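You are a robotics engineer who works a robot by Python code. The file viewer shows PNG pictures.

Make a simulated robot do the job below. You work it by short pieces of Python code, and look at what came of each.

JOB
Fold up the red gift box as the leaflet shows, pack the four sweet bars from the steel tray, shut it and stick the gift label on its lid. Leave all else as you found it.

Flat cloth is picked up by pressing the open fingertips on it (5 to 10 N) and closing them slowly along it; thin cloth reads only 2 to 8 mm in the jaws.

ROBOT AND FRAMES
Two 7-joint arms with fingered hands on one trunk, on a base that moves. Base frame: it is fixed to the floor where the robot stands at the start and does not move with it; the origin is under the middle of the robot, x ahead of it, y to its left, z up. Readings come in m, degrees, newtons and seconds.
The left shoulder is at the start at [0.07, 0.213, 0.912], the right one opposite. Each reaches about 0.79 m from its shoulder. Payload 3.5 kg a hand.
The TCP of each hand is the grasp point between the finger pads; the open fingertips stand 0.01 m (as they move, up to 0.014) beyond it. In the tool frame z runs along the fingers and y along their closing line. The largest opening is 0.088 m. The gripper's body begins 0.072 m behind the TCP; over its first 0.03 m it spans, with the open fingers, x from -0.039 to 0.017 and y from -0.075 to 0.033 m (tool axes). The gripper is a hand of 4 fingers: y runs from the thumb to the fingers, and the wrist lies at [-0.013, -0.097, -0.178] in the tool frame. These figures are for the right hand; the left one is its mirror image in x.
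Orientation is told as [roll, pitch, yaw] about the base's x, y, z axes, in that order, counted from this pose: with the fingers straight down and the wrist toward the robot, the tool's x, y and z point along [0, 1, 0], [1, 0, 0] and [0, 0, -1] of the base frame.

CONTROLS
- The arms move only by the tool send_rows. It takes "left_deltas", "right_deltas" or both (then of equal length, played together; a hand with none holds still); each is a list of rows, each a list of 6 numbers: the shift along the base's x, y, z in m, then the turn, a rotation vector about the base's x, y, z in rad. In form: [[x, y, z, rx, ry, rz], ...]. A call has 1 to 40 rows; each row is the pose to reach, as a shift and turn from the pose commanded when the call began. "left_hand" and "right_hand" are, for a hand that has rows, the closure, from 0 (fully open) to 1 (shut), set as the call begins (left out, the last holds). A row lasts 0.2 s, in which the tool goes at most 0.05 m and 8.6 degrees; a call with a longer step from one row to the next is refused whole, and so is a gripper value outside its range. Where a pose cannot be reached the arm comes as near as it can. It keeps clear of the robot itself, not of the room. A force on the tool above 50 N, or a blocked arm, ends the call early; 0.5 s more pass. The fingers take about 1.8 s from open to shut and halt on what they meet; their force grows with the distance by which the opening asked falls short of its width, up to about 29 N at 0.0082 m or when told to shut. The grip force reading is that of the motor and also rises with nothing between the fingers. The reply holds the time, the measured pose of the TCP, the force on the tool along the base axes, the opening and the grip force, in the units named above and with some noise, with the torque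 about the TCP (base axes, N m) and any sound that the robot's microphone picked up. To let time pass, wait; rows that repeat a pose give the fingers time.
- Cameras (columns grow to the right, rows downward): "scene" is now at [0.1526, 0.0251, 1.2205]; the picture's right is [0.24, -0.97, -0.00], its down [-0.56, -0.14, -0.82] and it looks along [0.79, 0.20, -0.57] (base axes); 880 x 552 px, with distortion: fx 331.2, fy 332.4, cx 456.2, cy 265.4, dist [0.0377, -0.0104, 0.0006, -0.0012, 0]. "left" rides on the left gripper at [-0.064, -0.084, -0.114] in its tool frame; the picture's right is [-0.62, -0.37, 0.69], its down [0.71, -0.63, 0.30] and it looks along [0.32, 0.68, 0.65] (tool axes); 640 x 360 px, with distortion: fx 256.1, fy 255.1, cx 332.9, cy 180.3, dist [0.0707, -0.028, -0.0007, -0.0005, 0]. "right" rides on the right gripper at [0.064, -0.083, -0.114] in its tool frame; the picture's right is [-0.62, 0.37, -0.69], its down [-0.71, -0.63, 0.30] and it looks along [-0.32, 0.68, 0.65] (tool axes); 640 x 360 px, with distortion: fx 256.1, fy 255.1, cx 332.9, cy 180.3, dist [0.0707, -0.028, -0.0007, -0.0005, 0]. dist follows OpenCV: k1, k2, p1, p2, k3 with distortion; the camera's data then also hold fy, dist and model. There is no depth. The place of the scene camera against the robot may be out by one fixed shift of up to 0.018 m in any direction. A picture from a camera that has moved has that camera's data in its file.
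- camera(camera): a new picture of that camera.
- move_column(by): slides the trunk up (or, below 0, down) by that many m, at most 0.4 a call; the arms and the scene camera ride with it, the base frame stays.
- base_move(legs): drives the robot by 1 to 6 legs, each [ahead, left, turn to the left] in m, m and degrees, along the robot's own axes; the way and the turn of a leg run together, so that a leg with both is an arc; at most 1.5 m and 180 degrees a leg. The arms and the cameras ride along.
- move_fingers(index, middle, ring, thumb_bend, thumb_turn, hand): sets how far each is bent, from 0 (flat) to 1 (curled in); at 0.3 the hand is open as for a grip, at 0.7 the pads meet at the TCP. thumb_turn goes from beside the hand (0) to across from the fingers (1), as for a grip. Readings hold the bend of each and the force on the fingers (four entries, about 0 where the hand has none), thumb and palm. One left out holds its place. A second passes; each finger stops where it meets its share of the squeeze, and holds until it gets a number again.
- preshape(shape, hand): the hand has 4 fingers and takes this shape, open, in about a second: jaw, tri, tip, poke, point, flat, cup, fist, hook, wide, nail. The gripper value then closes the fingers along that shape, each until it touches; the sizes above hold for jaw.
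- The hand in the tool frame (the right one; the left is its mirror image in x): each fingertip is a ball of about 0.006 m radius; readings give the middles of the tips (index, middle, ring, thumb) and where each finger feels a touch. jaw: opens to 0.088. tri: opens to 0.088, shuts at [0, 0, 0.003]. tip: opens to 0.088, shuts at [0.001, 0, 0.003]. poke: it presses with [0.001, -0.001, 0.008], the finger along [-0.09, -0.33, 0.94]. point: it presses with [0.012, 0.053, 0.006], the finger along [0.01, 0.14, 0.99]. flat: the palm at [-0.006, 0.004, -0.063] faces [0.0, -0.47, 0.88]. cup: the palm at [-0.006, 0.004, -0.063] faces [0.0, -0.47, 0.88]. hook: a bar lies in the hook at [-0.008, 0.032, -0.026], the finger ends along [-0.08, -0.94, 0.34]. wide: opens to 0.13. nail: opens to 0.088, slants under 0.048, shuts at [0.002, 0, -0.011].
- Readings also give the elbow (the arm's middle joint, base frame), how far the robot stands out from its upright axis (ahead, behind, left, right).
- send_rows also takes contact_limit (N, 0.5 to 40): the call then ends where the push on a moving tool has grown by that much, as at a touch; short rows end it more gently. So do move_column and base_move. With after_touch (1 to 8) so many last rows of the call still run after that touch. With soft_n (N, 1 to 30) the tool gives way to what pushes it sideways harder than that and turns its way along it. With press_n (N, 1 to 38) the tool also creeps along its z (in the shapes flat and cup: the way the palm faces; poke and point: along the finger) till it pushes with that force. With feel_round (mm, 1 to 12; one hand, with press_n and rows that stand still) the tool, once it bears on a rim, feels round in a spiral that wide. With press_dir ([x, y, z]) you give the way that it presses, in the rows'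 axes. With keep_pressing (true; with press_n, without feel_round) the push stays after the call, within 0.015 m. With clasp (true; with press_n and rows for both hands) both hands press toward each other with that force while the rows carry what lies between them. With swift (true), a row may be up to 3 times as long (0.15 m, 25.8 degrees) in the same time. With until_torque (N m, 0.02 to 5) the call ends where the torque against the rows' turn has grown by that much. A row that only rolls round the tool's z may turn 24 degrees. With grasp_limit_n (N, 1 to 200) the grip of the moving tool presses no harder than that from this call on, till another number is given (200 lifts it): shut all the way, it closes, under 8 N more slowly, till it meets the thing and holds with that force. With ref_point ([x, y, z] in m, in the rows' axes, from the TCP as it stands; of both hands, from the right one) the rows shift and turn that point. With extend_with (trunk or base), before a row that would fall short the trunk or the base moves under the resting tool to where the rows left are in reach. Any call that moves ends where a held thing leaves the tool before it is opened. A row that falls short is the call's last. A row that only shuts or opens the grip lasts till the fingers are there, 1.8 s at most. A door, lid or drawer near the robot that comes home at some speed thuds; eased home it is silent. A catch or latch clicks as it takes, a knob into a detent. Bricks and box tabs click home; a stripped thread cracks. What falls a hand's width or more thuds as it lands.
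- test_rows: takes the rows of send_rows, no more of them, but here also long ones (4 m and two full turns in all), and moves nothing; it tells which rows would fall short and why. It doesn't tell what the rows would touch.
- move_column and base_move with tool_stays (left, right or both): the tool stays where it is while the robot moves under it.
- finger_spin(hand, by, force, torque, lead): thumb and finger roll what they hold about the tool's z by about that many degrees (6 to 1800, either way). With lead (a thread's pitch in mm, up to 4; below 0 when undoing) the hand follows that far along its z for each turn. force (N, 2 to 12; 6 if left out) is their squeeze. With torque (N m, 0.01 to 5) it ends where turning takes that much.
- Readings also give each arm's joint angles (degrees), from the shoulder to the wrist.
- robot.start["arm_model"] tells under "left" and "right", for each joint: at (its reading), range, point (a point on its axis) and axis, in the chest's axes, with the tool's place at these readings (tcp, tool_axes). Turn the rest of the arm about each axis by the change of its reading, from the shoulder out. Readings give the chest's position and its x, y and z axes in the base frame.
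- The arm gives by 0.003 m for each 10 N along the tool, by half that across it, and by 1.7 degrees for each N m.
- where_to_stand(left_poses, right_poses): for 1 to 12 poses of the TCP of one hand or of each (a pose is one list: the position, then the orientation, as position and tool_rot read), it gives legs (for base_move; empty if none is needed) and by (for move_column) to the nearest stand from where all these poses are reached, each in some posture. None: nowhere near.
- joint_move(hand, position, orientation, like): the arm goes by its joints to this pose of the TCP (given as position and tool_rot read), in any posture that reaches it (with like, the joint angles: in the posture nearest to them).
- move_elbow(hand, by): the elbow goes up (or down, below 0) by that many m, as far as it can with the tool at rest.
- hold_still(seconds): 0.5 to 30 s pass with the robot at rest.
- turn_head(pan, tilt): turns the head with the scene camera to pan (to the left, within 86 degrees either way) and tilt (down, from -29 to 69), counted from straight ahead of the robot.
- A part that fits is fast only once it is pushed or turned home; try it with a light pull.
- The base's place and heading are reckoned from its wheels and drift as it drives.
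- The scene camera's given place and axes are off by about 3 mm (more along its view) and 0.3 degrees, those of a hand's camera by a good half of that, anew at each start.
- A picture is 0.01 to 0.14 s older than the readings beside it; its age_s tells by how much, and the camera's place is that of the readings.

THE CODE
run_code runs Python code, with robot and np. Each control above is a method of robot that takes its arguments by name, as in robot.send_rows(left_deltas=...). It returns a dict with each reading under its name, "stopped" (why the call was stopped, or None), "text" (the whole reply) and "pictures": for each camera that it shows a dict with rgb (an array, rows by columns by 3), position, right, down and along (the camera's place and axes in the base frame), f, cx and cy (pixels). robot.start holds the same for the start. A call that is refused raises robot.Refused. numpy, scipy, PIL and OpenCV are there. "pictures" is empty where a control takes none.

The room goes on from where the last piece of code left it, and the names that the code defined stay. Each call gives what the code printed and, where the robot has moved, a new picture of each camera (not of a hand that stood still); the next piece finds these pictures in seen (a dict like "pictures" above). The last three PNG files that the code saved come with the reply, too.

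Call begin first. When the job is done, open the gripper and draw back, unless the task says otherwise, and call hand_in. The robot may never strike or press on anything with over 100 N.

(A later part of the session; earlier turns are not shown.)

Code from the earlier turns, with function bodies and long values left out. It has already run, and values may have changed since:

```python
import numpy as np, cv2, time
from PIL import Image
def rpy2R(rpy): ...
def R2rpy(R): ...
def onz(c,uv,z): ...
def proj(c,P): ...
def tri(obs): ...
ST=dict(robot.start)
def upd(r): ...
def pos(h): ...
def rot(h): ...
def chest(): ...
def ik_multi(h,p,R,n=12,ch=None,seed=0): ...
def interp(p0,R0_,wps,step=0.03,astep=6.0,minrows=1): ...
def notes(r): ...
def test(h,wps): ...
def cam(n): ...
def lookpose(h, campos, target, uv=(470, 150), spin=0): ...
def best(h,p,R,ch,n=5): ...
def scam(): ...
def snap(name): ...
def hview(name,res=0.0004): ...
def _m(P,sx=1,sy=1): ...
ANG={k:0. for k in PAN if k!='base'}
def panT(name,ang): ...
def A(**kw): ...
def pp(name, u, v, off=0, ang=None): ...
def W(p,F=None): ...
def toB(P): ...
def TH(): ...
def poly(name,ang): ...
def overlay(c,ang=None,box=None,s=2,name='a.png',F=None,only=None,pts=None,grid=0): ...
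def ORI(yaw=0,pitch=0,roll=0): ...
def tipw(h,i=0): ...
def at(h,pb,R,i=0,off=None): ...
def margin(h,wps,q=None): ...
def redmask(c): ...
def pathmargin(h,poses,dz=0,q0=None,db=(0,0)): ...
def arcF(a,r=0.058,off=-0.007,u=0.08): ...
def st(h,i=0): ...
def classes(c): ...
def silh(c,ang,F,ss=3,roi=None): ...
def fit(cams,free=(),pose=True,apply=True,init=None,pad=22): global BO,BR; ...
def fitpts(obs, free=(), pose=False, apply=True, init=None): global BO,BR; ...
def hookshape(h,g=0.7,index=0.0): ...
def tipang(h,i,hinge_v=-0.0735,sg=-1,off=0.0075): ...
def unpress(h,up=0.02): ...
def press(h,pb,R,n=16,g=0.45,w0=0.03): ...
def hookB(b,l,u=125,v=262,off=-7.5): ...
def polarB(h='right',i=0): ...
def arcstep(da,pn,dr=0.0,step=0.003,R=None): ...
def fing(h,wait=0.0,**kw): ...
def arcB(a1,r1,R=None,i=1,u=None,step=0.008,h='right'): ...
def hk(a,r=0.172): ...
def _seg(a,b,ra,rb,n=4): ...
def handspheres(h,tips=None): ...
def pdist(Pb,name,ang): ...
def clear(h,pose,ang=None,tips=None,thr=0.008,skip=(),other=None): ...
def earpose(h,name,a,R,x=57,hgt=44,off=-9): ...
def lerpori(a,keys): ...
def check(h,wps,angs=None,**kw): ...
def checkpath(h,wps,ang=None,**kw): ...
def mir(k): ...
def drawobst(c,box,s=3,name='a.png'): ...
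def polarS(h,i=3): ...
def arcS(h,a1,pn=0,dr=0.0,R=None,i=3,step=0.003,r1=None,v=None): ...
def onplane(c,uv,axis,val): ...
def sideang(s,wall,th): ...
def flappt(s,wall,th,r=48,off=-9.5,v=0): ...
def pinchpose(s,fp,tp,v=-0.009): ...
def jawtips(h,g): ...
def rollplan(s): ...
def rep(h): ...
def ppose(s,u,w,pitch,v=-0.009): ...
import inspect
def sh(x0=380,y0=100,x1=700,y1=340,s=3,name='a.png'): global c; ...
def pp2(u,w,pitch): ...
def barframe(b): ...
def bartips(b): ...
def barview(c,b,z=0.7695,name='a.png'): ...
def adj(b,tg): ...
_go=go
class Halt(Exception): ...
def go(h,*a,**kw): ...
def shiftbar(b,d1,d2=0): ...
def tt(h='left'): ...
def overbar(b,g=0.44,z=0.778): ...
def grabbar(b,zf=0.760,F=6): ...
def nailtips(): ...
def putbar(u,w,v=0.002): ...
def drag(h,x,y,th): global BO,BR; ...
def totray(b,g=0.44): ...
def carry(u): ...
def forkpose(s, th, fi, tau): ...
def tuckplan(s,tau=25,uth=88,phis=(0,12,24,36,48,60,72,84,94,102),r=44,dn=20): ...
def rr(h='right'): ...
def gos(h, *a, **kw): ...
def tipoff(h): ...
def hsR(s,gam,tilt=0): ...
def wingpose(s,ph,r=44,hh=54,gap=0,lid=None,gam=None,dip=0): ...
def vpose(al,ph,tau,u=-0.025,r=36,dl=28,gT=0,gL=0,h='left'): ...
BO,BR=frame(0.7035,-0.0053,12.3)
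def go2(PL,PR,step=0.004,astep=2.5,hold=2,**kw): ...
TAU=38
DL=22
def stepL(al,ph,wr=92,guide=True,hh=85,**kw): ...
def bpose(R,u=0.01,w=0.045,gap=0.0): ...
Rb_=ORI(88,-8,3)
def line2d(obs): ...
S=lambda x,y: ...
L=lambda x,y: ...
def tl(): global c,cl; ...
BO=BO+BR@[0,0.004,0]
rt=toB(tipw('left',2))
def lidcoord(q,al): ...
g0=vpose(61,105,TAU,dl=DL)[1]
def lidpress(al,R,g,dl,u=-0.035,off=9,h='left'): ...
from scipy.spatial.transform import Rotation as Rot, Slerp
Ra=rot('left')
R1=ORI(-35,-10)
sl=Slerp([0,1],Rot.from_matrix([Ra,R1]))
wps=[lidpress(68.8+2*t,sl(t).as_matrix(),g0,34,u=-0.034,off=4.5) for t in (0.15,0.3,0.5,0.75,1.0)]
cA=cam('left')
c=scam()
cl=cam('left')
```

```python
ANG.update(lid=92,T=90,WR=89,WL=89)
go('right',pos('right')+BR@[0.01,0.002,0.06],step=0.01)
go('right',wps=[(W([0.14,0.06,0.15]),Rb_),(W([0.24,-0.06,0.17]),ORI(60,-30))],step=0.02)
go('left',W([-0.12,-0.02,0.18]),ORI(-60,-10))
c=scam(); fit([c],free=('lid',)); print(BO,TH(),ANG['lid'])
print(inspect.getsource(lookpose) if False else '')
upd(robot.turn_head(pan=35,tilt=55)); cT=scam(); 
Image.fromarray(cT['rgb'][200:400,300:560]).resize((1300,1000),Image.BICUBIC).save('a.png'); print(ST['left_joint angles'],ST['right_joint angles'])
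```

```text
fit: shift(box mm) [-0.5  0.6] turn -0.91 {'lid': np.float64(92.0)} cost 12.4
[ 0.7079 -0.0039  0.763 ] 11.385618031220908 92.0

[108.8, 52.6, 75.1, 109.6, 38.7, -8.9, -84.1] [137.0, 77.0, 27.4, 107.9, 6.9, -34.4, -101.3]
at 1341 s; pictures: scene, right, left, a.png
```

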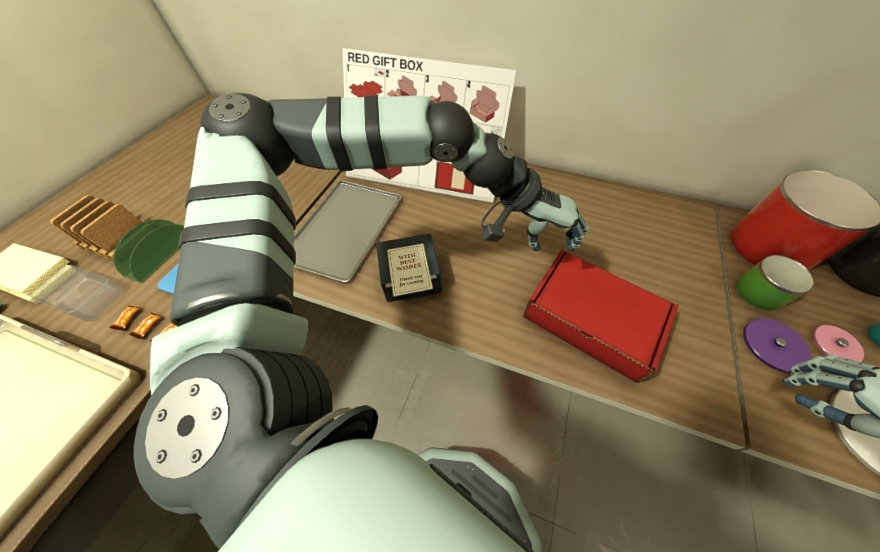

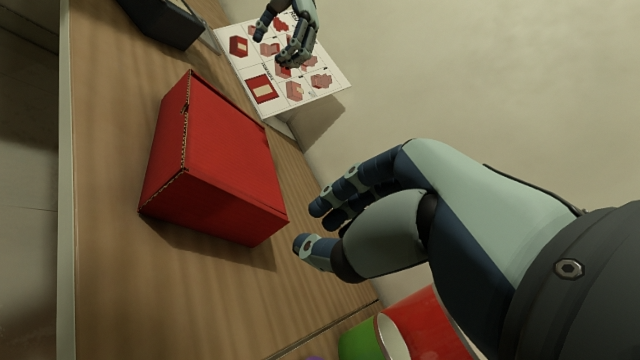

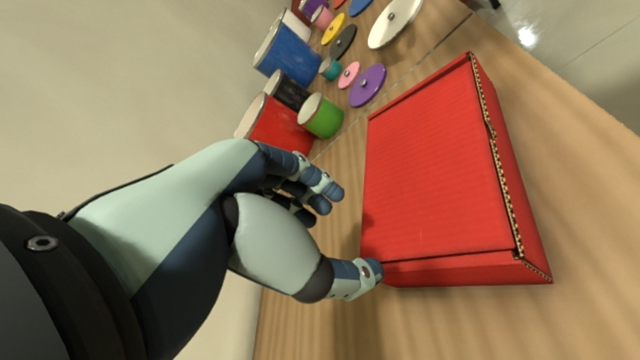

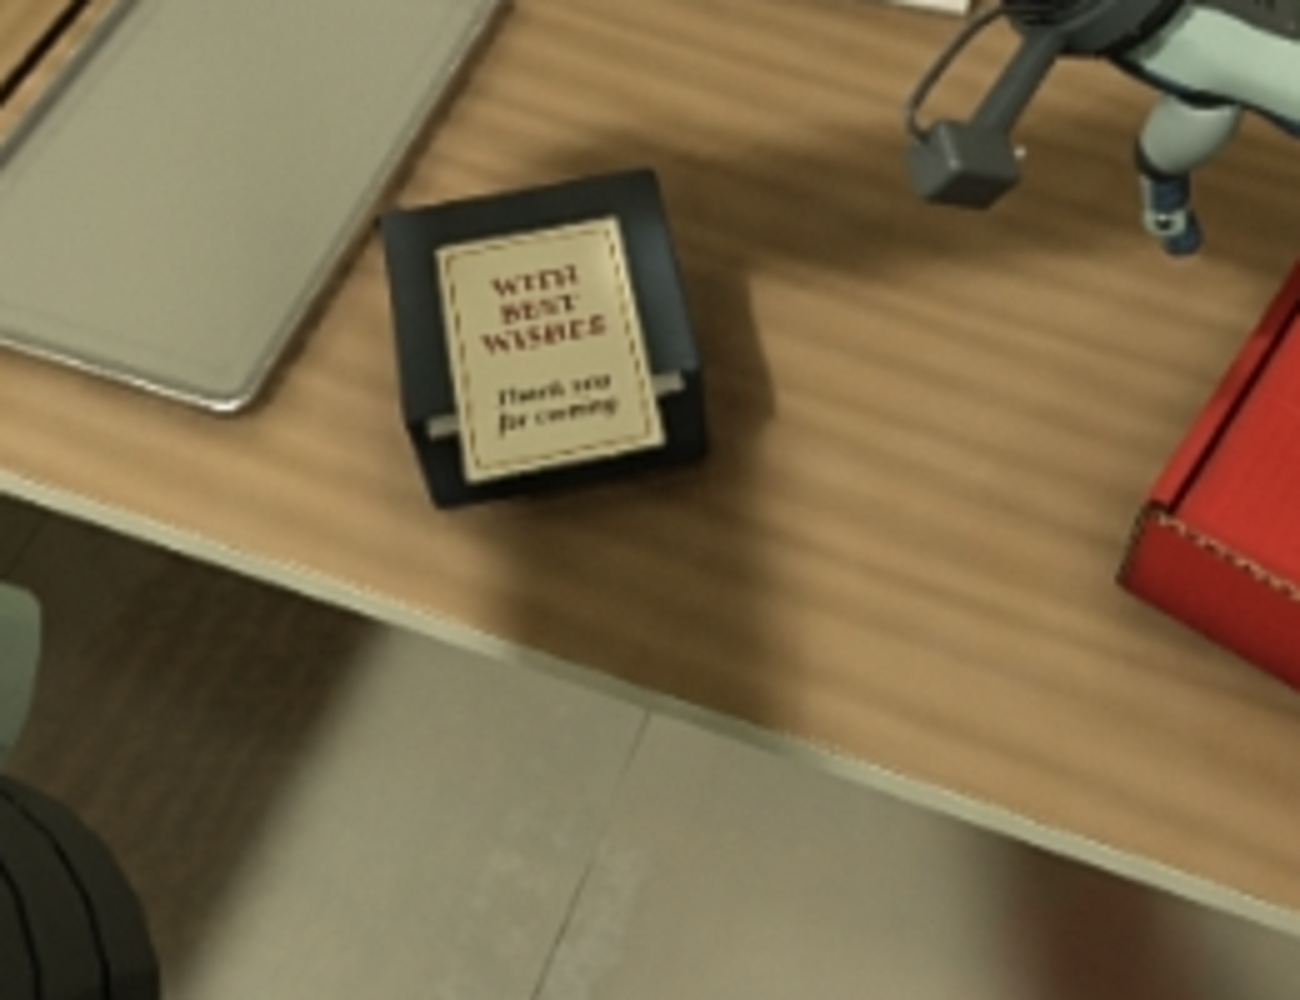

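```python
Lc=np.array([0.497,0.305,0.835])
def ev(h,P):
    w=P[0]+P[1]@np.array([-0.013 if h=='right' else 0.013,-0.097,-0.178])
    return np.round(P[0],3),np.round(R2rpy(P[1])),np.round(w,2),clear(h,P,thr=0.03),min(margin(h,[P])[0])
for sp in (-60,-30,0,30,60):
    print('top',sp,ev('left',lookpose('left',Lc+[0.0,0.0,0.2],Lc,(500,170),sp)))
for sp in (-60,-30,0,30,60):
    print('side',sp,ev('right',lookpose('right',np.array([0.60,0.10,0.91]),Lc,(170,200),sp)))
```

```text
top -60 (array([0.448, 0.372, 0.904]), array([ 6., 23., 61.]), array([0.44, 0.35, 1.11]), {}, 3)
top -30 (array([0.489, 0.388, 0.904]), array([ 6., 23., 31.]), array([0.47, 0.37, 1.11]), {}, 3)
top 0 (array([0.531, 0.381, 0.904]), array([ 6., 23.,  1.]), array([0.51, 0.38, 1.11]), {}, 3)
top 30 (array([0.564, 0.354, 0.904]), array([  6.,  23., -29.]), array([0.54, 0.36, 1.11]), {}, 10)
top 60 (array([0.58 , 0.313, 0.904]), array([  6.,  23., -59.]), array([0.57, 0.33, 1.11]), {}, 15)
side -60 (array([0.612, 0.244, 0.854]), array([ 50., -33.,  66.]), array([0.69, 0.06, 0.89]), {'flange-FL': 24.9, 'flange-SL': 15.7, 'wrist-SL': 29.5, 'flange-RL': 14.9, 'wrist-RL': 23.0, 'flange-IL': 19.2, 'wrist-IL': 23.2, 'flange-lid': 21.7, 'wrist-lid': 10.3, 'flange-WL': 23.1, 'wrist-WL': 24.4, 'palm-other': 21.9, 'flange-other': 9.2, 'wrist-other': 2.1, 'cam-other': 18.5}, 14)
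side -30 (array([0.601, 0.226, 0.82 ]), array([66., -9., 51.]), array([0.67, 0.04, 0.86]), {'flange-F': 12.3, 'wrist-F': 6.6, 'palm-FL': 10.6, 'flange-FL': -15.8, 'wrist-FL': 27.6, 'palm-BL': 27.3, 'flange-BL': 10.8, 'palm-SL': 6.1, 'flange-SL': -21.3, 'wrist-SL': 28.7, 'cam-SL': 26.9, 'palm-RL': 7.4, 'flange-RL': -22.2, 'wrist-RL': 20.9, 'cam-RL': 25.5, 'palm-IL': 15.5, 'flange-IL': -16.6, 'wrist-IL': 20.2, 'cam-IL': 28.3, 'palm-lid': 20.4, 'flange-lid': -11.2, 'wrist-lid': -11.9, 'palm-WL': 19.2, 'flange-WL': -11.1, 'wrist-WL': 20.1, 'flange-T': 13.8, 'wrist-T': 6.4, 'cam-other': 26.8}, 20)
side 0 (array([0.575, 0.205, 0.799]), array([76., 18., 42.]), array([0.63, 0.02, 0.86]), {'flange-F': -27.5, 'thenar-F': 25.8, 'wrist-F': -19.7, 'cam-F': 17.3, 'palm-F': -3.7, 'palm-FL': -8.4, 'thenar-FL': 23.3, 'flange-FL': -28.2, 'cam-FL': 19.6, 'palm-SL': -11.9, 'thenar-SL': 19.8, 'flange-SL': -24.7, 'cam-SL': 18.0, 'flange-RL': -31.4, 'thenar-RL': 21.8, 'wrist-RL': 30.0, 'cam-RL': 15.3, 'palm-RL': -3.8, 'flange-IL': -34.2, 'thenar-IL': 29.3, 'wrist-IL': 29.0, 'cam-IL': 16.8, 'palm-IL': -2.4, 'palm-lid': 5.3, 'flange-lid': -32.8, 'wrist-lid': -15.9, 'cam-lid': 22.2, 'palm-WL': 2.6, 'flange-WL': -29.3, 'wrist-WL': 29.2, 'cam-WL': 25.0, 'palm-T': 6.4, 'flange-T': -28.0, 'wrist-T': -14.3, 'cam-T': 24.5, 'ring-table': 5.4, 'middle-table': 19.2, 'middletip-table': 19.3, 'palm-table': 11.4, 'ringtip-table': 6.3, 'cam-other': 23.9}, 26)
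side 30 (array([0.539, 0.186, 0.797]), array([83., 46., 36.]), array([0.6 , 0.01, 0.87]), {'palm-base': 28.5, 'flange-F': -3.8, 'thenar-F': 24.8, 'wrist-F': 4.6, 'cam-F': 28.1, 'palm-F': 9.0, 'palm-FL': 10.1, 'thenar-FL': 24.7, 'flange-FL': 2.5, 'palm-SL': 8.5, 'thenar-SL': 22.2, 'flange-SL': 3.7, 'palm-RL': 13.6, 'thenar-RL': 27.1, 'flange-RL': 3.7, 'palm-IL': 15.4, 'flange-IL': 3.3, 'palm-lid': 18.7, 'flange-lid': 3.6, 'wrist-lid': 12.3, 'palm-WL': 25.6, 'flange-WL': 12.6, 'palm-T': 19.5, 'flange-T': 2.5, 'wrist-T': 12.5, 'index-table': 18.4, 'ring-table': -9.6, 'middle-table': 4.2, 'indextip-table': 23.4, 'middletip-table': 11.8, 'palm-table': -4.1, 'ringtip-table': 0.7, 'cam-other': 20.3}, 29)
side 60 (array([0.505, 0.175, 0.813]), array([92., 74., 35.]), array([0.57, 0.  , 0.9 ]), {'index-table': 22.9, 'ring-table': 5.1, 'middle-table': 14.2, 'middletip-table': 28.1, 'palm-table': 12.8, 'ringtip-table': 22.0, 'cam-other': 16.9}, 25)
at 1341 s; pictures: none, as the robot has not moved
```

```python
P1=lookpose('left',Lc+[0.0,0.0,0.21],Lc,(500,170),70)
P2=lookpose('left',Lc+[0.075,-0.10,0.16],Lc,(490,170),40)
print(ev('left',P1),ev('left',P2))
go('left',wps=[P1]); cL1=cam('left')
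if min(margin('left',[P2])[0])>0 and not clear('left',P2,thr=0.02): go('left',wps=[P2])
cL2=cam('left')
Image.fromarray(np.hstack([cL1['rgb'][:,320:],cL2['rgb'][:,320:]])).resize((1920,1080),Image.BICUBIC).save('a.png')
```

```text
(array([0.58 , 0.299, 0.914]), array([  6.,  23., -69.]), array([0.57, 0.32, 1.12]), {}, 15) (array([0.589, 0.315, 0.887]), array([ 28.,  58., -16.]), array([0.65, 0.22, 1.06]), {'index-disp': 18.8, 'ring-disp': 24.9, 'middle-disp': 20.3, 'indextip-disp': 12.1, 'middletip-disp': 16.3, 'ringtip-disp': 21.7}, 3)
at 1344 s; pictures: scene, left, a.png
```

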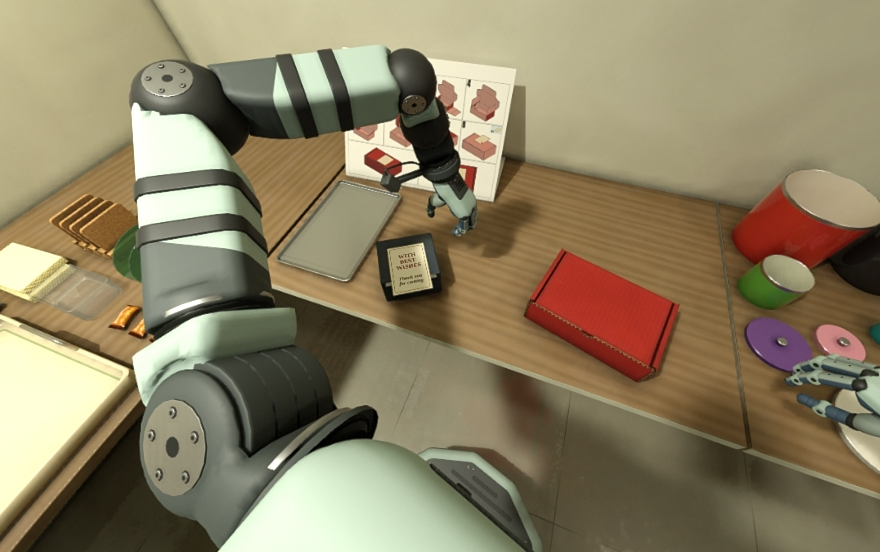

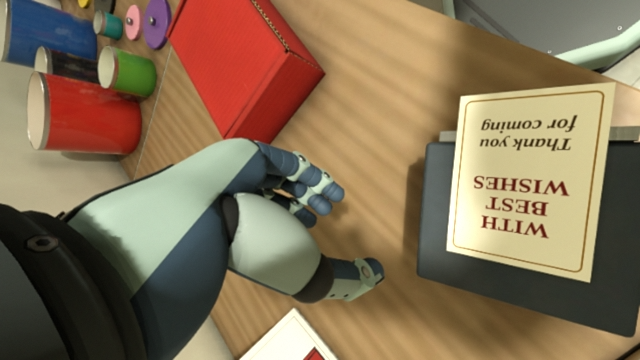

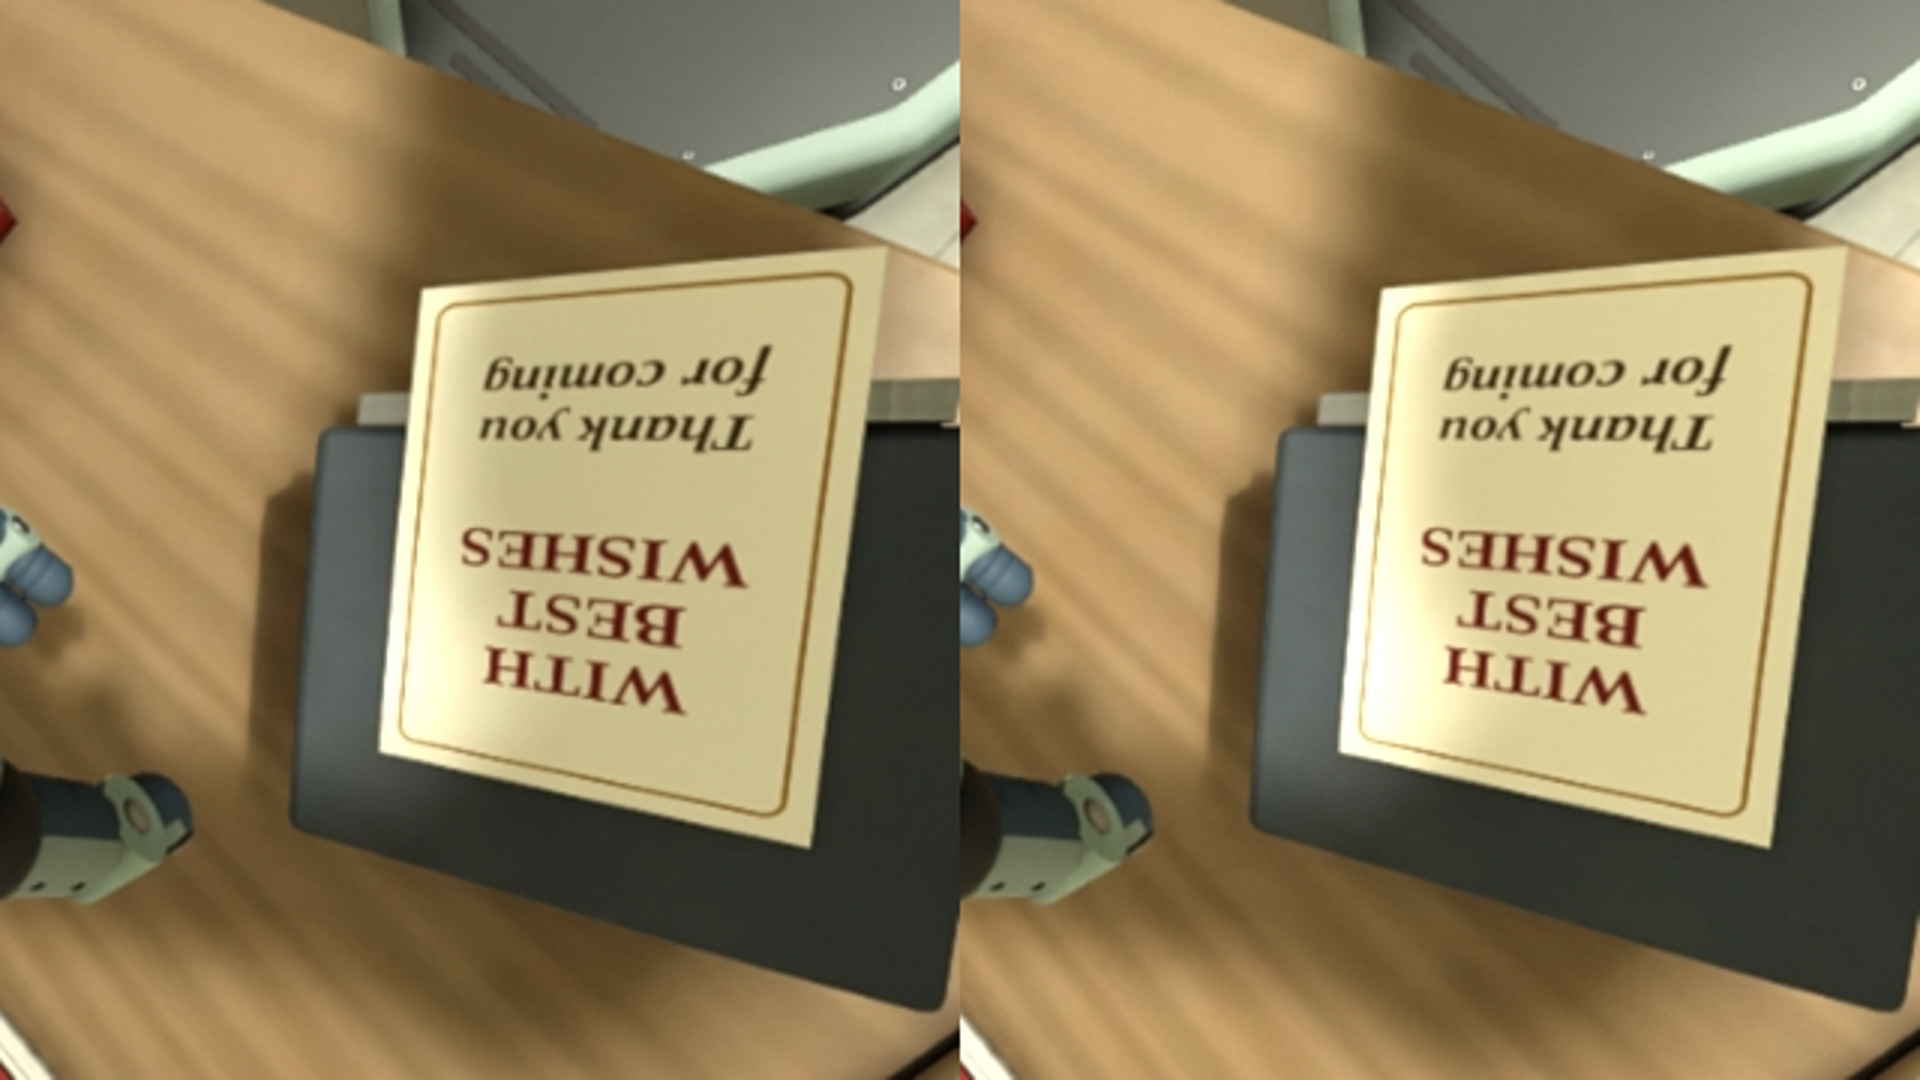

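```python
cands=[]
for off in ([-0.04,-0.12,0.18],[0.02,-0.12,0.18],[0.10,-0.04,0.19]):
    for sp in range(-20,121,20):
        P=lookpose('left',Lc+off,Lc,(490,170),sp); e=ev('left',P)
        if not e[3] and e[4]>0: cands.append((e[4],off,sp,P))
cands.sort(key=lambda x:-x[0]); print([(a,b,d) for a,b,d,_ in cands[:8]])
P2=cands[0][3]; print(checkpath('left',[P2],thr=0.03)[0])
go('left',wps=[P2]); cL2=cam('left')
Image.fromarray(cL2['rgb'][:,320:]).resize((960,1080),Image.BICUBIC).save('a.png')
```

```text
[(7, [-0.04, -0.12, 0.18], 120), (6, [-0.04, -0.12, 0.18], 100), (6, [0.02, -0.12, 0.18], 120), (4, [-0.04, -0.12, 0.18], 80), (3, [-0.04, -0.12, 0.18], 20), (3, [-0.04, -0.12, 0.18], 40), (3, [-0.04, -0.12, 0.18], 60), (3, [0.02, -0.12, 0.18], -20)]
{'indextip-disp': 28.6}
at 1347 s; pictures: scene, left, a.png
```

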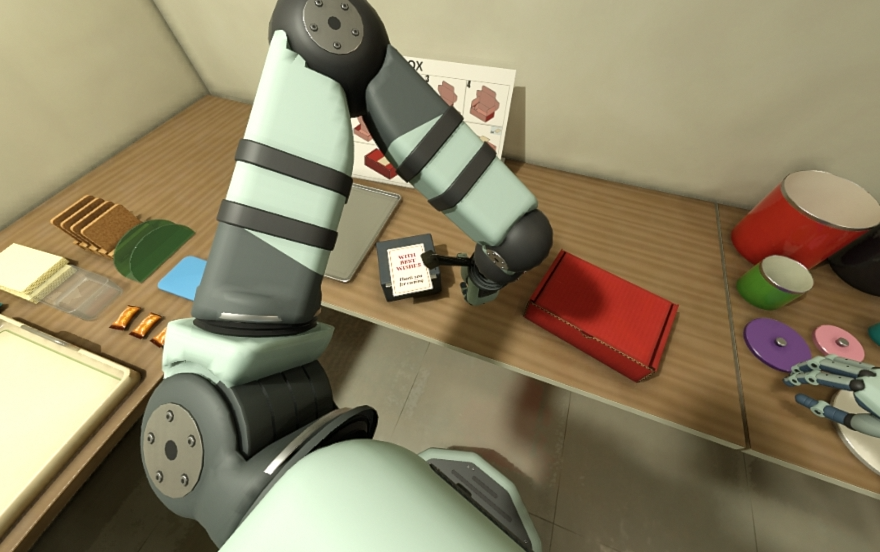

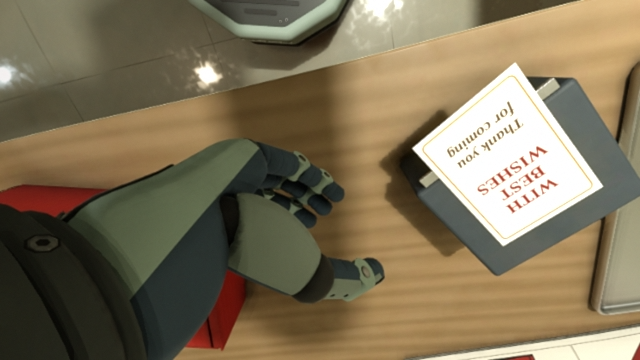

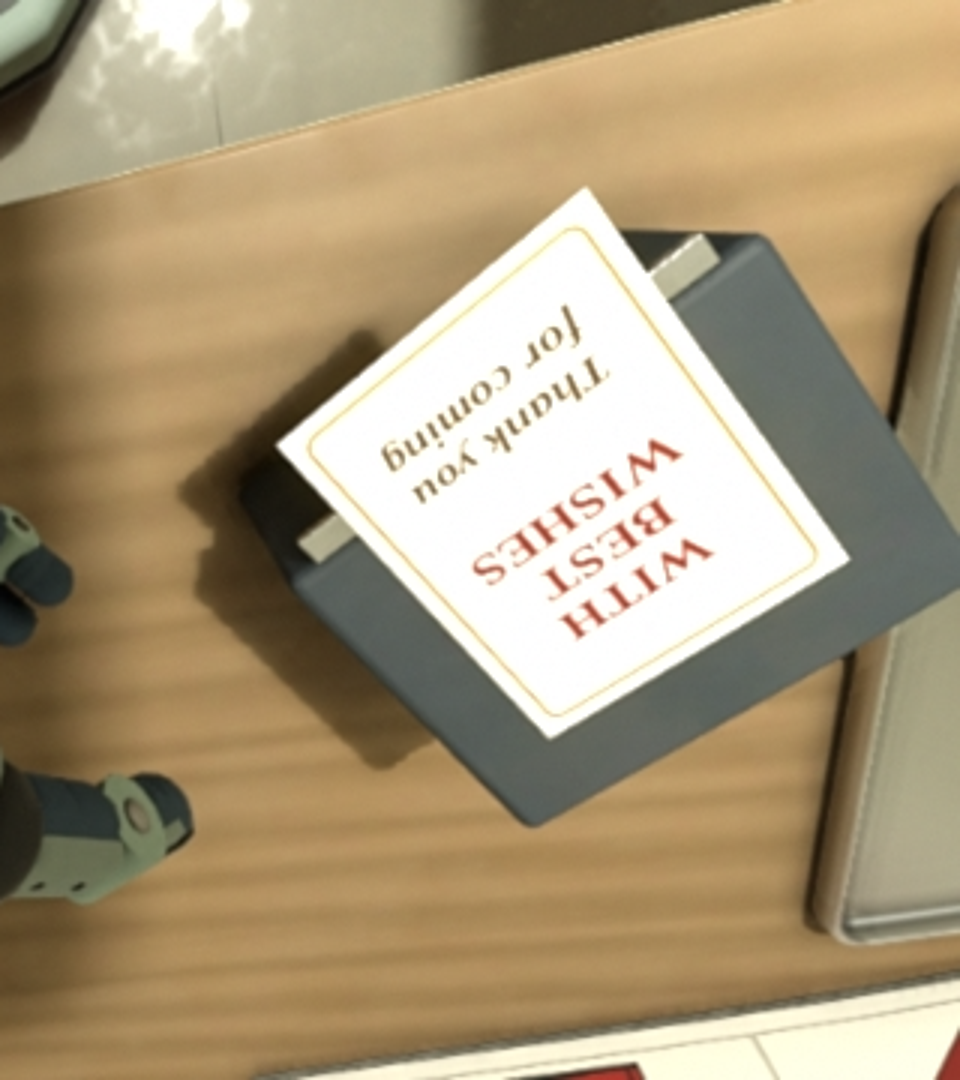

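```python
U=lambda x,y:(320+(x+.5)/3-.5,(y+.5)/3-.5)
pts={'BR':((421,290),(276,443)),'BL':((888,246),(587,185)),'TL':((811,849),(851,560)),'TR':((380,751),(550,739)),'lipR':((359,394),(300,540)),'dispBR':((291,829),(530,828)),'dispFR':((319,430),(293,585))}
LP={}
for k,(a,b) in pts.items():
    LP[k],e=tri([(cL1,U(*a)),(cL2,U(*b))]); print(k,np.round(LP[k],4),e)
for a,b in (('BR','BL'),('TR','TL'),('BR','TR'),('BL','TL')): d=LP[b]-LP[a]; print(a,b,round(np.linalg.norm(d)*1000,1),round(np.degrees(np.arctan2(d[1],d[0])),1))
for k in ('BR','BL','TL','TR'): print(k,proj(cT,LP[k]))
go('left',wps=[P1]); go('left',np.array([0.62,0.22,0.95]),rpy2R([0,0,-60])); print(ST['left_joint angles'])
```

```text
BR [0.4956 0.2428 0.8345] [0.0005, 0.0005]
BL [0.4308 0.2828 0.8348] [0.0002, 0.0002]
TL [0.4907 0.3807 0.834 ] [0.0, 0.0]
TR [0.5555 0.3403 0.8344] [0.0002, 0.0002]
lipR [0.5181 0.2574 0.8335] [0.0008, 0.0008]
dispBR [0.5883 0.3534 0.8297] [0.0005, 0.0005]
dispFR [0.5305 0.2604 0.833 ] [0.0008, 0.0008]
BR BL 76.1 148.3
TR TL 76.4 148.1
BR TR 114.4 58.4
BL TL 114.8 58.5
BR [431.5746 288.5251]
BL [392.0749 296.0256]
TL [385.9505 249.5083]
TR [422.0175 243.2702]
[126.5, 56.9, 56.6, 100.4, 46.8, -33.7, -105.0]
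at 1351 s; pictures: scene, left
```

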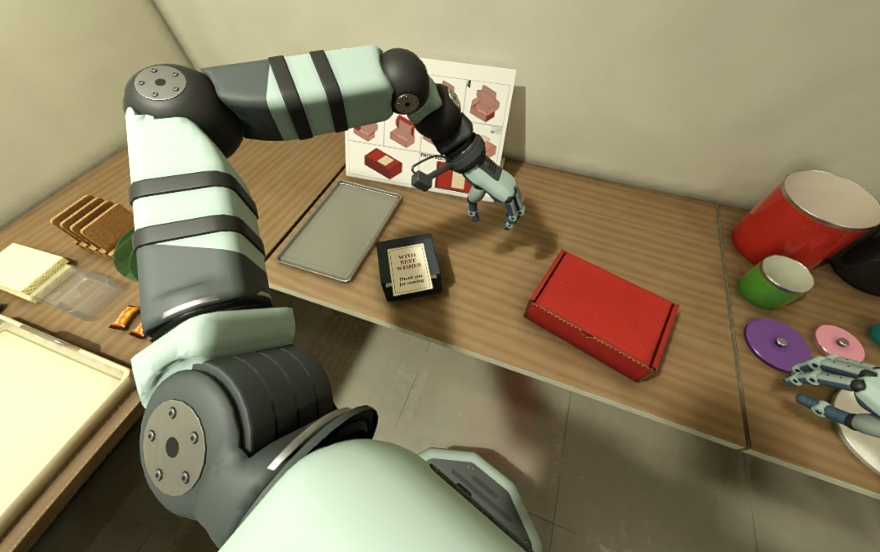

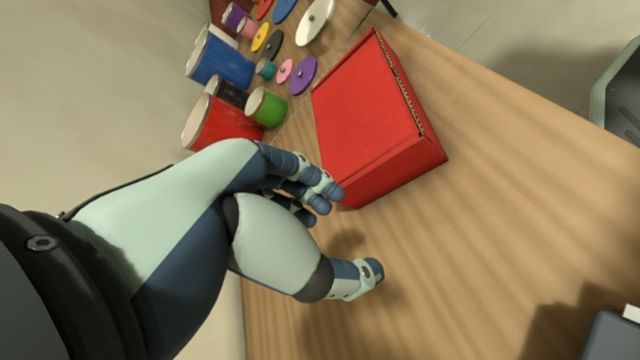

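```python
L0=(LP['BR']+LP['BL'])/2; L0[2]=0.836; LH=58.4
def palmup(hd,tilt=0):
    h_=np.radians(hd); t=np.radians(tilt); z=np.array([np.cos(h_)*np.cos(t),np.sin(h_)*np.cos(t),-np.sin(t)]); x=np.array([np.sin(h_),-np.cos(h_),0]); return np.column_stack([x,np.cross(z,x),z])
la=np.array([np.cos(np.radians(LH)),np.sin(np.radians(LH)),0]); lr=np.array([la[1],-la[0],0])
Pg=(L0+la*0.008,palmup(LH)); Ppre=(L0-la*0.04,palmup(LH)); Pup=(L0-la*0.03+[0,0,0.06],palmup(LH,10))
Pbx=(W([0.02,-0.048,0.097]),palmup(TH(),14)); Pbx0=(W([0.02,-0.06,0.14]),palmup(TH(),8))
for nm,P in (('pre',Ppre),('grasp',Pg),('box',Pbx)):
    print(nm,[(round(m),np.round(q).astype(int).tolist()) for m,q in ik_multi('right',*P)[:3]])
q0=ik_multi('right',*Ppre)[0][1]
seq=interp(Ppre[0],Ppre[1],[Pg,Pup,Pbx0,Pbx],0.04,10)
for db in ((0,0),(-0.06,0),(-0.04,0.1),(-0.08,0.1),(-0.08,0.18)):
    print(db,[pathmargin('right',seq,dz=dz,q0=q0,db=db)[0] for dz in (-0.1,-0.05,0,0.05)])
print(ST['right_joint angles'],chest()[0])
```

```text
pre [(13, [45, -10, 83, 103, -3, 77, 62]), (11, [33, -12, 83, 101, -38, 74, 21]), (10, [28, -13, 85, 100, -47, 72, 8])]
grasp [(8, [39, -15, 91, 91, -7, 70, 47]), (7, [50, -16, 88, 91, 17, 70, 78]), (6, [28, -17, 94, 90, -27, 68, 20])]
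box [(12, [125, -11, 46, 118, 51, 23, -148]), (5, [104, 3, 68, 115, 79, 33, -157]), (3, [132, -20, 38, 119, 39, 20, -143])]
(0, 0) [-1, -1, -1, -1]
(-0.06, 0) [-1, -1, -1, -1]
(-0.04, 0.1) [-1, -1, 8, 8]
(-0.08, 0.1) [-1, 8, -1, -1]
(-0.08, 0.18) [-1, -1, -1, 8]
[137.2, 77.1, 27.4, 107.9, 7.1, -34.4, -101.2] [ 0.1851 -0.0937  1.0977]
at 1351 s; pictures: none, as the robot has not moved
```

```python
cp,cR=chest()
def best(h,P,db,dz=0,n=6):
    ch=(cp+np.array([0,0,dz])+cR@np.array([db[0],db[1],0]),cR); s=ik_multi(h,*P,n=n,ch=ch)
    return (round(s[0][0]),np.round(s[0][1]).astype(int).tolist()) if s else None
Ppin=(W([0.0,0.04,0.08]),ORI(-90,-15))
for db in ((-0.08,0.12),(-0.08,0.2),(-0.12,0.2),(-0.12,0.28)):
    print('pick',db,best('right',Pg,db),best('right',Ppre,db))
for db in ((0,0.08),(-0.04,0.12),(-0.04,0.18),(-0.08,0.12)):
    print('place',db,best('right',Pbx,db),best('left',Ppin,db))
```

```text
pick (-0.08, 0.12) (30, [67, 7, 85, 107, 31, 56, 103]) (26, [65, 13, 84, 118, 31, 62, 102])
pick (-0.08, 0.2) (24, [65, 23, 86, 120, 26, 55, 95]) (14, [61, 31, 84, 130, 21, 59, 88])
pick (-0.12, 0.2) (31, [67, 23, 87, 113, 26, 47, 94]) (21, [65, 31, 86, 123, 24, 51, 91])
pick (-0.12, 0.28) (22, [66, 40, 87, 122, 22, 41, 87]) (13, [63, 49, 86, 131, 18, 42, 82])
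place (0, 0.08) (16, [131, -6, 31, 128, 36, 30, -154]) (29, [89, 6, 72, 52, 27, -39, -110])
place (-0.04, 0.12) (8, [135, -15, 9, 123, 8, 27, -161]) None
place (-0.04, 0.18) (14, [100, 48, 69, 123, 61, 39, 158]) None
place (-0.08, 0.12) (11, [86, 36, 88, 109, 73, 41, 157]) None
at 1351 s; pictures: none, as the robot has not moved
```

```python
def labR(hd,tilt,psi,up):
    # label frame (x right, y along, z normal), tilted nose-down; tool turned by psi about the label normal
    h_=np.radians(hd); t=np.radians(tilt); a=np.array([np.cos(h_)*np.cos(t),np.sin(h_)*np.cos(t),-np.sin(t)]); x=np.array([np.sin(h_),-np.cos(h_),0]); n=np.cross(x,a)
    p_=np.radians(psi); z=a*np.cos(p_)-x*np.sin(p_); y=-n if up else n
    return np.column_stack([np.cross(y,z),y,z])
Tt=np.array([[0.007,0.0065,0.003],[-0.007,0.0065,0.003],[-0.0215,-0.006,-0.0455],[0,-0.0065,0.003]])
for up in (1,0):
  for psi in (0,20,40):
    P=(W([0.02,-0.048,0.098]),labR(TH(),15,psi,up))
    print(up,psi,clear('right',P,ANG,tips=Tt,thr=0.008))
    for db,dz in (((0,0),0),((0,0),-0.1),((-0.05,0.05),-0.05),((0,0.08),-0.1)):
        print('    ',db,dz,best('right',P,db,dz,n=5))
```

```text
1 0 {'index-F': 7.7, 'middle-F': 2.8, 'ring-F': 7.2}
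     (0, 0) 0 (4, [133, -19, 38, 119, 38, 19, -144])
     (0, 0) -0.1 (12, [151, -11, 44, 122, 36, 4, -149])
     (-0.05, 0.05) -0.05 (12, [139, -7, 31, 117, 30, 13, -160])
     (0, 0.08) -0.1 (12, [151, 2, 36, 132, 34, 12, -159])
1 20 {'index-F': 5.8, 'middle-F': 3.1}
     (0, 0) 0 (13, [86, 28, 87, 123, 70, 41, 159])
     (0, 0) -0.1 None
     (-0.05, 0.05) -0.05 (24, [100, 38, 81, 119, 59, 26, 148])
     (0, 0.08) -0.1 (9, [101, 45, 94, 133, 75, 20, 158])
1 40 {'index-F': 4.4, 'middle-F': 1.2, 'middle-lid': 7.9}
     (0, 0) 0 (22, [81, 44, 90, 122, 46, 26, 119])
     (0, 0) -0.1 (19, [89, 42, 104, 125, 65, 15, 134])
     (-0.05, 0.05) -0.05 (29, [88, 50, 92, 115, 50, 11, 115])
     (0, 0.08) -0.1 (16, [95, 59, 97, 128, 57, 6, 124])
0 0 {'thumb-F': 0.3, 'thumb-lid': 6.0, 'thumb-T': 7.2}
     (0, 0) 0 (3, [-9, 0, 140, 106, -35, -19, 169])
     (0, 0) -0.1 (12, [3, 5, 127, 121, -50, 1, 160])
     (-0.05, 0.05) -0.05 None
     (0, 0.08) -0.1 (3, [-4, 15, 140, 130, -41, 4, 169])
0 20 {'thumb-F': -1.0, 'thumb-lid': 5.4, 'thumb-T': 6.8, 'wrist-table': 4.4}
     (0, 0) 0 (11, [29, 29, 89, 104, -73, 0, -151])
     (0, 0) -0.1 (3, [45, 32, 81, 122, -81, 16, -163])
     (-0.05, 0.05) -0.05 (9, [45, 38, 81, 107, -75, 11, -141])
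     (0, 0.08) -0.1 (3, [50, 48, 74, 127, -81, 12, -151])
0 40 {'thumb-F': -3.8, 'thumb-lid': 2.7, 'thumb-T': 3.3, 'wrist-table': -4.6}
     (0, 0) 0 (8, [47, 35, 68, 98, -76, -3, -122])
     (0, 0) -0.1 (3, [68, 39, 55, 117, -81, 10, -127])
     (-0.05, 0.05) -0.05 (5, [65, 41, 56, 98, -79, 4, -109])
     (0, 0.08) -0.1 (3, [75, 52, 46, 118, -81, 3, -117])
at 1351 s; pictures: none, as the robot has not moved
```

```python
PSI=35
Rg=labR(LH,0,PSI,1); Pg=(L0+la*0.008,Rg); Ppre=(Pg[0]-Rg[:,2]*0.05,Rg); Pup=(L0-la*0.03+[0,0,0.06],labR(LH,8,PSI,1))
Pbx0=(W([0.02,-0.06,0.14]),labR(TH(),8,PSI,1)); Pbx=(W([0.02,-0.048,0.098]),labR(TH(),15,PSI,1))
for db,dz in (((0,0),0),((-0.05,0.05),-0.03),((-0.03,0.10),-0.03),((0,0.12),0),((-0.05,0.15),0)):
    b=best('right',Pg,db,dz); print(db,dz,b,best('right',Pbx,db,dz),best('left',Ppin,db,dz,4))
print(clear('right',Pg,tips=Tt,thr=0.03))
```

```text
(0, 0) 0 (17, [69, -6, 84, 91, 29, 24, 81]) (21, [82, 41, 89, 123, 51, 31, 128]) (41, [89, 18, 77, 59, 34, -40, -119])
(-0.05, 0.05) -0.03 (26, [74, 3, 88, 95, 33, 16, 82]) (28, [86, 48, 91, 116, 50, 18, 119]) (20, [91, -3, 60, 27, 16, -60, -102])
(-0.03, 0.1) -0.03 (36, [74, 13, 87, 108, 33, 20, 83]) (22, [86, 59, 91, 122, 48, 14, 115]) (18, [92, -5, 62, 33, 17, -52, -100])
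(0, 0.12) 0 (30, [68, 17, 85, 114, 29, 25, 78]) (17, [81, 65, 89, 127, 43, 17, 109]) (21, [91, -2, 64, 46, 17, -41, -100])
(-0.05, 0.15) 0 (35, [70, 23, 86, 109, 29, 15, 75]) (30, [82, 64, 88, 114, 42, 8, 103]) None
{'index-disp': 17.8, 'middle-disp': 24.7, 'thumbtip-disp': 12.0, 'indextip-disp': 8.4, 'middletip-disp': 16.7}
at 1351 s; pictures: none, as the robot has not moved
```

```python
go('left',np.array([0.63,0.22,0.97]))
r=upd(robot.base_move(legs=[[-0.015,0.07,0]])); print(notes(r))
upd(robot.preshape(shape='tri',hand='right'))
Pm=(np.array([0.56,-0.10,0.97]),labR(30,8,PSI,1))
sol=ik_multi('right',*Pm); print([(round(m),np.round(q).astype(int).tolist()) for m,q in sol[:3]]); print(ST['right_joint angles'],pos('right'))
Pm0=(np.array([0.66,-0.20,0.97]),hsR(1,-25))
print(checkpath('right',[Pm0,Pm,(Ppre[0]+[0.03,-0.03,0.05],Rg),Ppre,Pg],tips=Tt,thr=0.03)); test('right',[Pm0,Pm,(Ppre[0]+[0.03,-0.03,0.05],Rg),Ppre,Pg])
```

```text
['stops so far: 1, the hardest at 51 N']
[]
[137.2, 77.1, 27.4, 107.9, 7.1, -34.4, -101.2] [ 0.6734 -0.1865  0.9334]
({'thumbtip-disp': 12.0, 'indextip-disp': 8.4, 'index-disp': 17.8, 'middletip-disp': 16.7, 'middle-disp': 24.7}, [36, 37, 37, 36, 35, 33, 31, 28, 25, 22, 19, 13, 8, 4, -1, -1, -1, -1, -1, -1, -1, -1, -1, -1, 5, 10, 12, 14, 17, 22, 27, 28, 26])
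right hand would fall short: row 16, 17, 18, 19, 20, 21, 22, 23, 24 (row 16: joint 4 at its end (1 is at the shoulder); short by 0.01 m and 7.0 degrees; another posture of the arm reaches the last pose; with extend_with the robot looks for a place from which the rows are in reach)
right fingertips at the last pose, as now bent (base frame): [[0.475, 0.274, 0.787], [0.459, 0.274, 0.787], [0.448, 0.227, 0.843], [0.467, 0.273, 0.885]]
at 1354 s; pictures: scene, right, left
```

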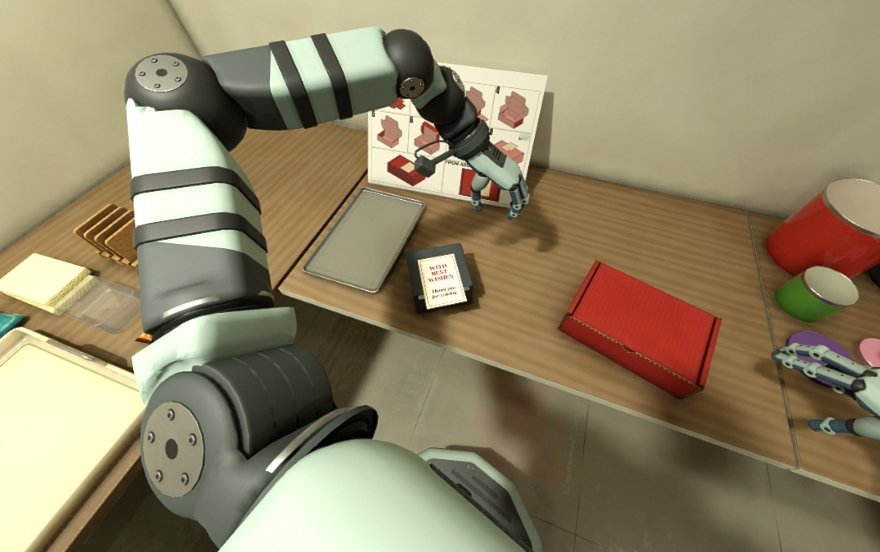

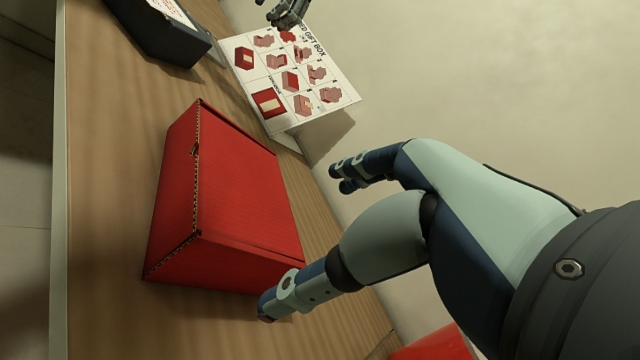

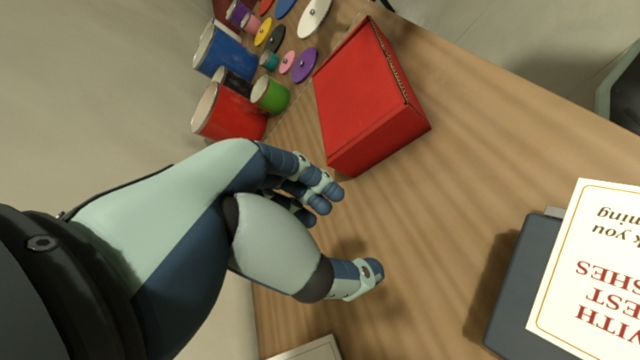

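```python
import inspect
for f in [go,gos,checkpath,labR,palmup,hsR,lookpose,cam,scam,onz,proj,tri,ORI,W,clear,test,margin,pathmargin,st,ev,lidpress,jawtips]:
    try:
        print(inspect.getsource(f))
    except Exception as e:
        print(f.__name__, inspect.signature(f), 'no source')
print(LP,L0,la,lr,Lc,PSI,LH)
print(pos('left'),pos('right'))
```

```text
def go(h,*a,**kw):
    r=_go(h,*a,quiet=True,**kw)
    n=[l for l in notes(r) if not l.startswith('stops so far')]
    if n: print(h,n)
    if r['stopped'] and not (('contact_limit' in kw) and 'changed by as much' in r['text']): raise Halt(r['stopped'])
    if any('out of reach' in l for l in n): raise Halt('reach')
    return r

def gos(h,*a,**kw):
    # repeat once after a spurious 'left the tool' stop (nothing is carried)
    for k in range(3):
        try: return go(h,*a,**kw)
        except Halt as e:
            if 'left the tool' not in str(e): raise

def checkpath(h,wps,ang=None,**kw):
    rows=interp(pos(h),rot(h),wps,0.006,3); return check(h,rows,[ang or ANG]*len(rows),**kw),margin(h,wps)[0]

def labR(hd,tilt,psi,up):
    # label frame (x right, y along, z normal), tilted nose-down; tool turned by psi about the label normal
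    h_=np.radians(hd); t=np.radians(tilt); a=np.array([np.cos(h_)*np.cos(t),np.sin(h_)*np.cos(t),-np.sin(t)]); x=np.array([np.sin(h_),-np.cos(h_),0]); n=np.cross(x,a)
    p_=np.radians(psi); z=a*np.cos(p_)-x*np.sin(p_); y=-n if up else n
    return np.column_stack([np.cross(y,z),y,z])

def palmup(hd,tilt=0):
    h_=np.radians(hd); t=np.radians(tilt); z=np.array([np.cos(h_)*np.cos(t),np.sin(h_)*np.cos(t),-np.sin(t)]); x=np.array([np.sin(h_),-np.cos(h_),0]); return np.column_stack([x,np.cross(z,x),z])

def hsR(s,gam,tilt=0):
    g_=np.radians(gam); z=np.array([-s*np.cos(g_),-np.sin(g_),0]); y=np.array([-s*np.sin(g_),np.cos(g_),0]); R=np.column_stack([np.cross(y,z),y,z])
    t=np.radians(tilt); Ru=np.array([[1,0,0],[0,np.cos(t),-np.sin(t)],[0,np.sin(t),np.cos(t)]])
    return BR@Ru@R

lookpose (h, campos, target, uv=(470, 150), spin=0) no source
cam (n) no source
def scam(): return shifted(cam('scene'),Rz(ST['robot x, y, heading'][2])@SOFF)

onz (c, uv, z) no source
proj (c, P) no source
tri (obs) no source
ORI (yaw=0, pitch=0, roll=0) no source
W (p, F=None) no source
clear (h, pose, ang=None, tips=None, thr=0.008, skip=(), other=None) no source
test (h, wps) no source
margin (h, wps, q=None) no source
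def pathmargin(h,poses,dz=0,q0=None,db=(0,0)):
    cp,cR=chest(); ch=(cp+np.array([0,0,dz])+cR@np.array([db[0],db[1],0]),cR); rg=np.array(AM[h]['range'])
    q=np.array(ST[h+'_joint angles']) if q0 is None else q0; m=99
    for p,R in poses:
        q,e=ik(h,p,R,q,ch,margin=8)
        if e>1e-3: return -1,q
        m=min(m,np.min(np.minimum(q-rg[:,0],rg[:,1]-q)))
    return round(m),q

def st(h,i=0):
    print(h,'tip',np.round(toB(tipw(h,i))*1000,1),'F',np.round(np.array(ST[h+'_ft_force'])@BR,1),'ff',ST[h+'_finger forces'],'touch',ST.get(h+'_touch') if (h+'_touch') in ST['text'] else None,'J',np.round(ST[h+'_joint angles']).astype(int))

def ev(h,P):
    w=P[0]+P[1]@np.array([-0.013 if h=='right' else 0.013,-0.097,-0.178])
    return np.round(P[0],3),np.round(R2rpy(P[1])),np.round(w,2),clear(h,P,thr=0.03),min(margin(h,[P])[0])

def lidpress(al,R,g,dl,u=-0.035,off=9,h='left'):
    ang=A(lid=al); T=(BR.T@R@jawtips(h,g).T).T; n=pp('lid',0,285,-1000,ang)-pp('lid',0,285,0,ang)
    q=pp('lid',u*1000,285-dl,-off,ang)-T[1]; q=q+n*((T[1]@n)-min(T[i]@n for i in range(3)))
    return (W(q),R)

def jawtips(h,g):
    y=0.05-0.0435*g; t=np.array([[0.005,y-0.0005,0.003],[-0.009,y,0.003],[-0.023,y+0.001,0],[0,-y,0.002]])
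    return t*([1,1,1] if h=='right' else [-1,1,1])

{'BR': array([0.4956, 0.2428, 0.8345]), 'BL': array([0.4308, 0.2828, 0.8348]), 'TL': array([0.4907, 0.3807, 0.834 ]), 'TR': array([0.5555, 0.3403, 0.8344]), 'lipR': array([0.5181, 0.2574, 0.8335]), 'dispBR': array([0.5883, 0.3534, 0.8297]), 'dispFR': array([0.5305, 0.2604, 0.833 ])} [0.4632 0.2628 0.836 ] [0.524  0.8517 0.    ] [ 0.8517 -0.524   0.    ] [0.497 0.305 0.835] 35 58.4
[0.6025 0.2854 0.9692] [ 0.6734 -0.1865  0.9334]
at 1354 s; pictures: none, as the robot has not moved
```

```python
from PIL import Image
cs=cam('scene'); cl=cam('left'); cr=cam('right')
Image.fromarray(cs['rgb']).resize((1760,1104),Image.LANCZOS).save('s.png')
Image.fromarray(cl['rgb']).resize((1280,720),Image.LANCZOS).save('l.png')
Image.fromarray(cr['rgb']).resize((1280,720),Image.LANCZOS).save('r.png')
print(ST['text'])
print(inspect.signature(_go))
```

```text
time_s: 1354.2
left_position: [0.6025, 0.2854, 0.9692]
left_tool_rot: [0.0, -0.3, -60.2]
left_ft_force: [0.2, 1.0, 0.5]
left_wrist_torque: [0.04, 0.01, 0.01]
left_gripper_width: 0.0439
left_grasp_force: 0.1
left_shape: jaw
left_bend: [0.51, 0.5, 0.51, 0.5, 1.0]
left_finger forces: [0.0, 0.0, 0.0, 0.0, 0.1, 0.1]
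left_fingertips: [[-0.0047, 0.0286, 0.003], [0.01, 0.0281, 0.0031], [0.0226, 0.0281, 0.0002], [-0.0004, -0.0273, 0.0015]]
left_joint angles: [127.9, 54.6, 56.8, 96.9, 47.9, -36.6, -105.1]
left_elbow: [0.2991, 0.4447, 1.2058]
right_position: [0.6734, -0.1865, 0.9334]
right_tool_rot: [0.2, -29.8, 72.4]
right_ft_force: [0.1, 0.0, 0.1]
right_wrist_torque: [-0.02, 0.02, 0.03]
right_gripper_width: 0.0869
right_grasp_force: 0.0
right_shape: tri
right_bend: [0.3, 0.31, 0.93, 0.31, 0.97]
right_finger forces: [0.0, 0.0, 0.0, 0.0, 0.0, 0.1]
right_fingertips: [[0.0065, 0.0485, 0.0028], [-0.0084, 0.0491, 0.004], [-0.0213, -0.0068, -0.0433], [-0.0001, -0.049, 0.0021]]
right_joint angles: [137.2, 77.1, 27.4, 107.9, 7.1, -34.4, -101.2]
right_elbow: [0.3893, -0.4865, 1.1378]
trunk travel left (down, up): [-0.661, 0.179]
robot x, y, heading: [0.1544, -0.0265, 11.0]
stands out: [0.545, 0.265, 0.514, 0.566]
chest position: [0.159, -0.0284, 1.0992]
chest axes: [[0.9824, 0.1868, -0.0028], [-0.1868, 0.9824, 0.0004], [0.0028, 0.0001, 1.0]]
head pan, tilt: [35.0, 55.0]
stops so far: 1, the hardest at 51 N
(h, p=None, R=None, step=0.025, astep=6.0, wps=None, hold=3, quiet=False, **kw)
at 1354 s; pictures: s.png, l.png, r.png
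```

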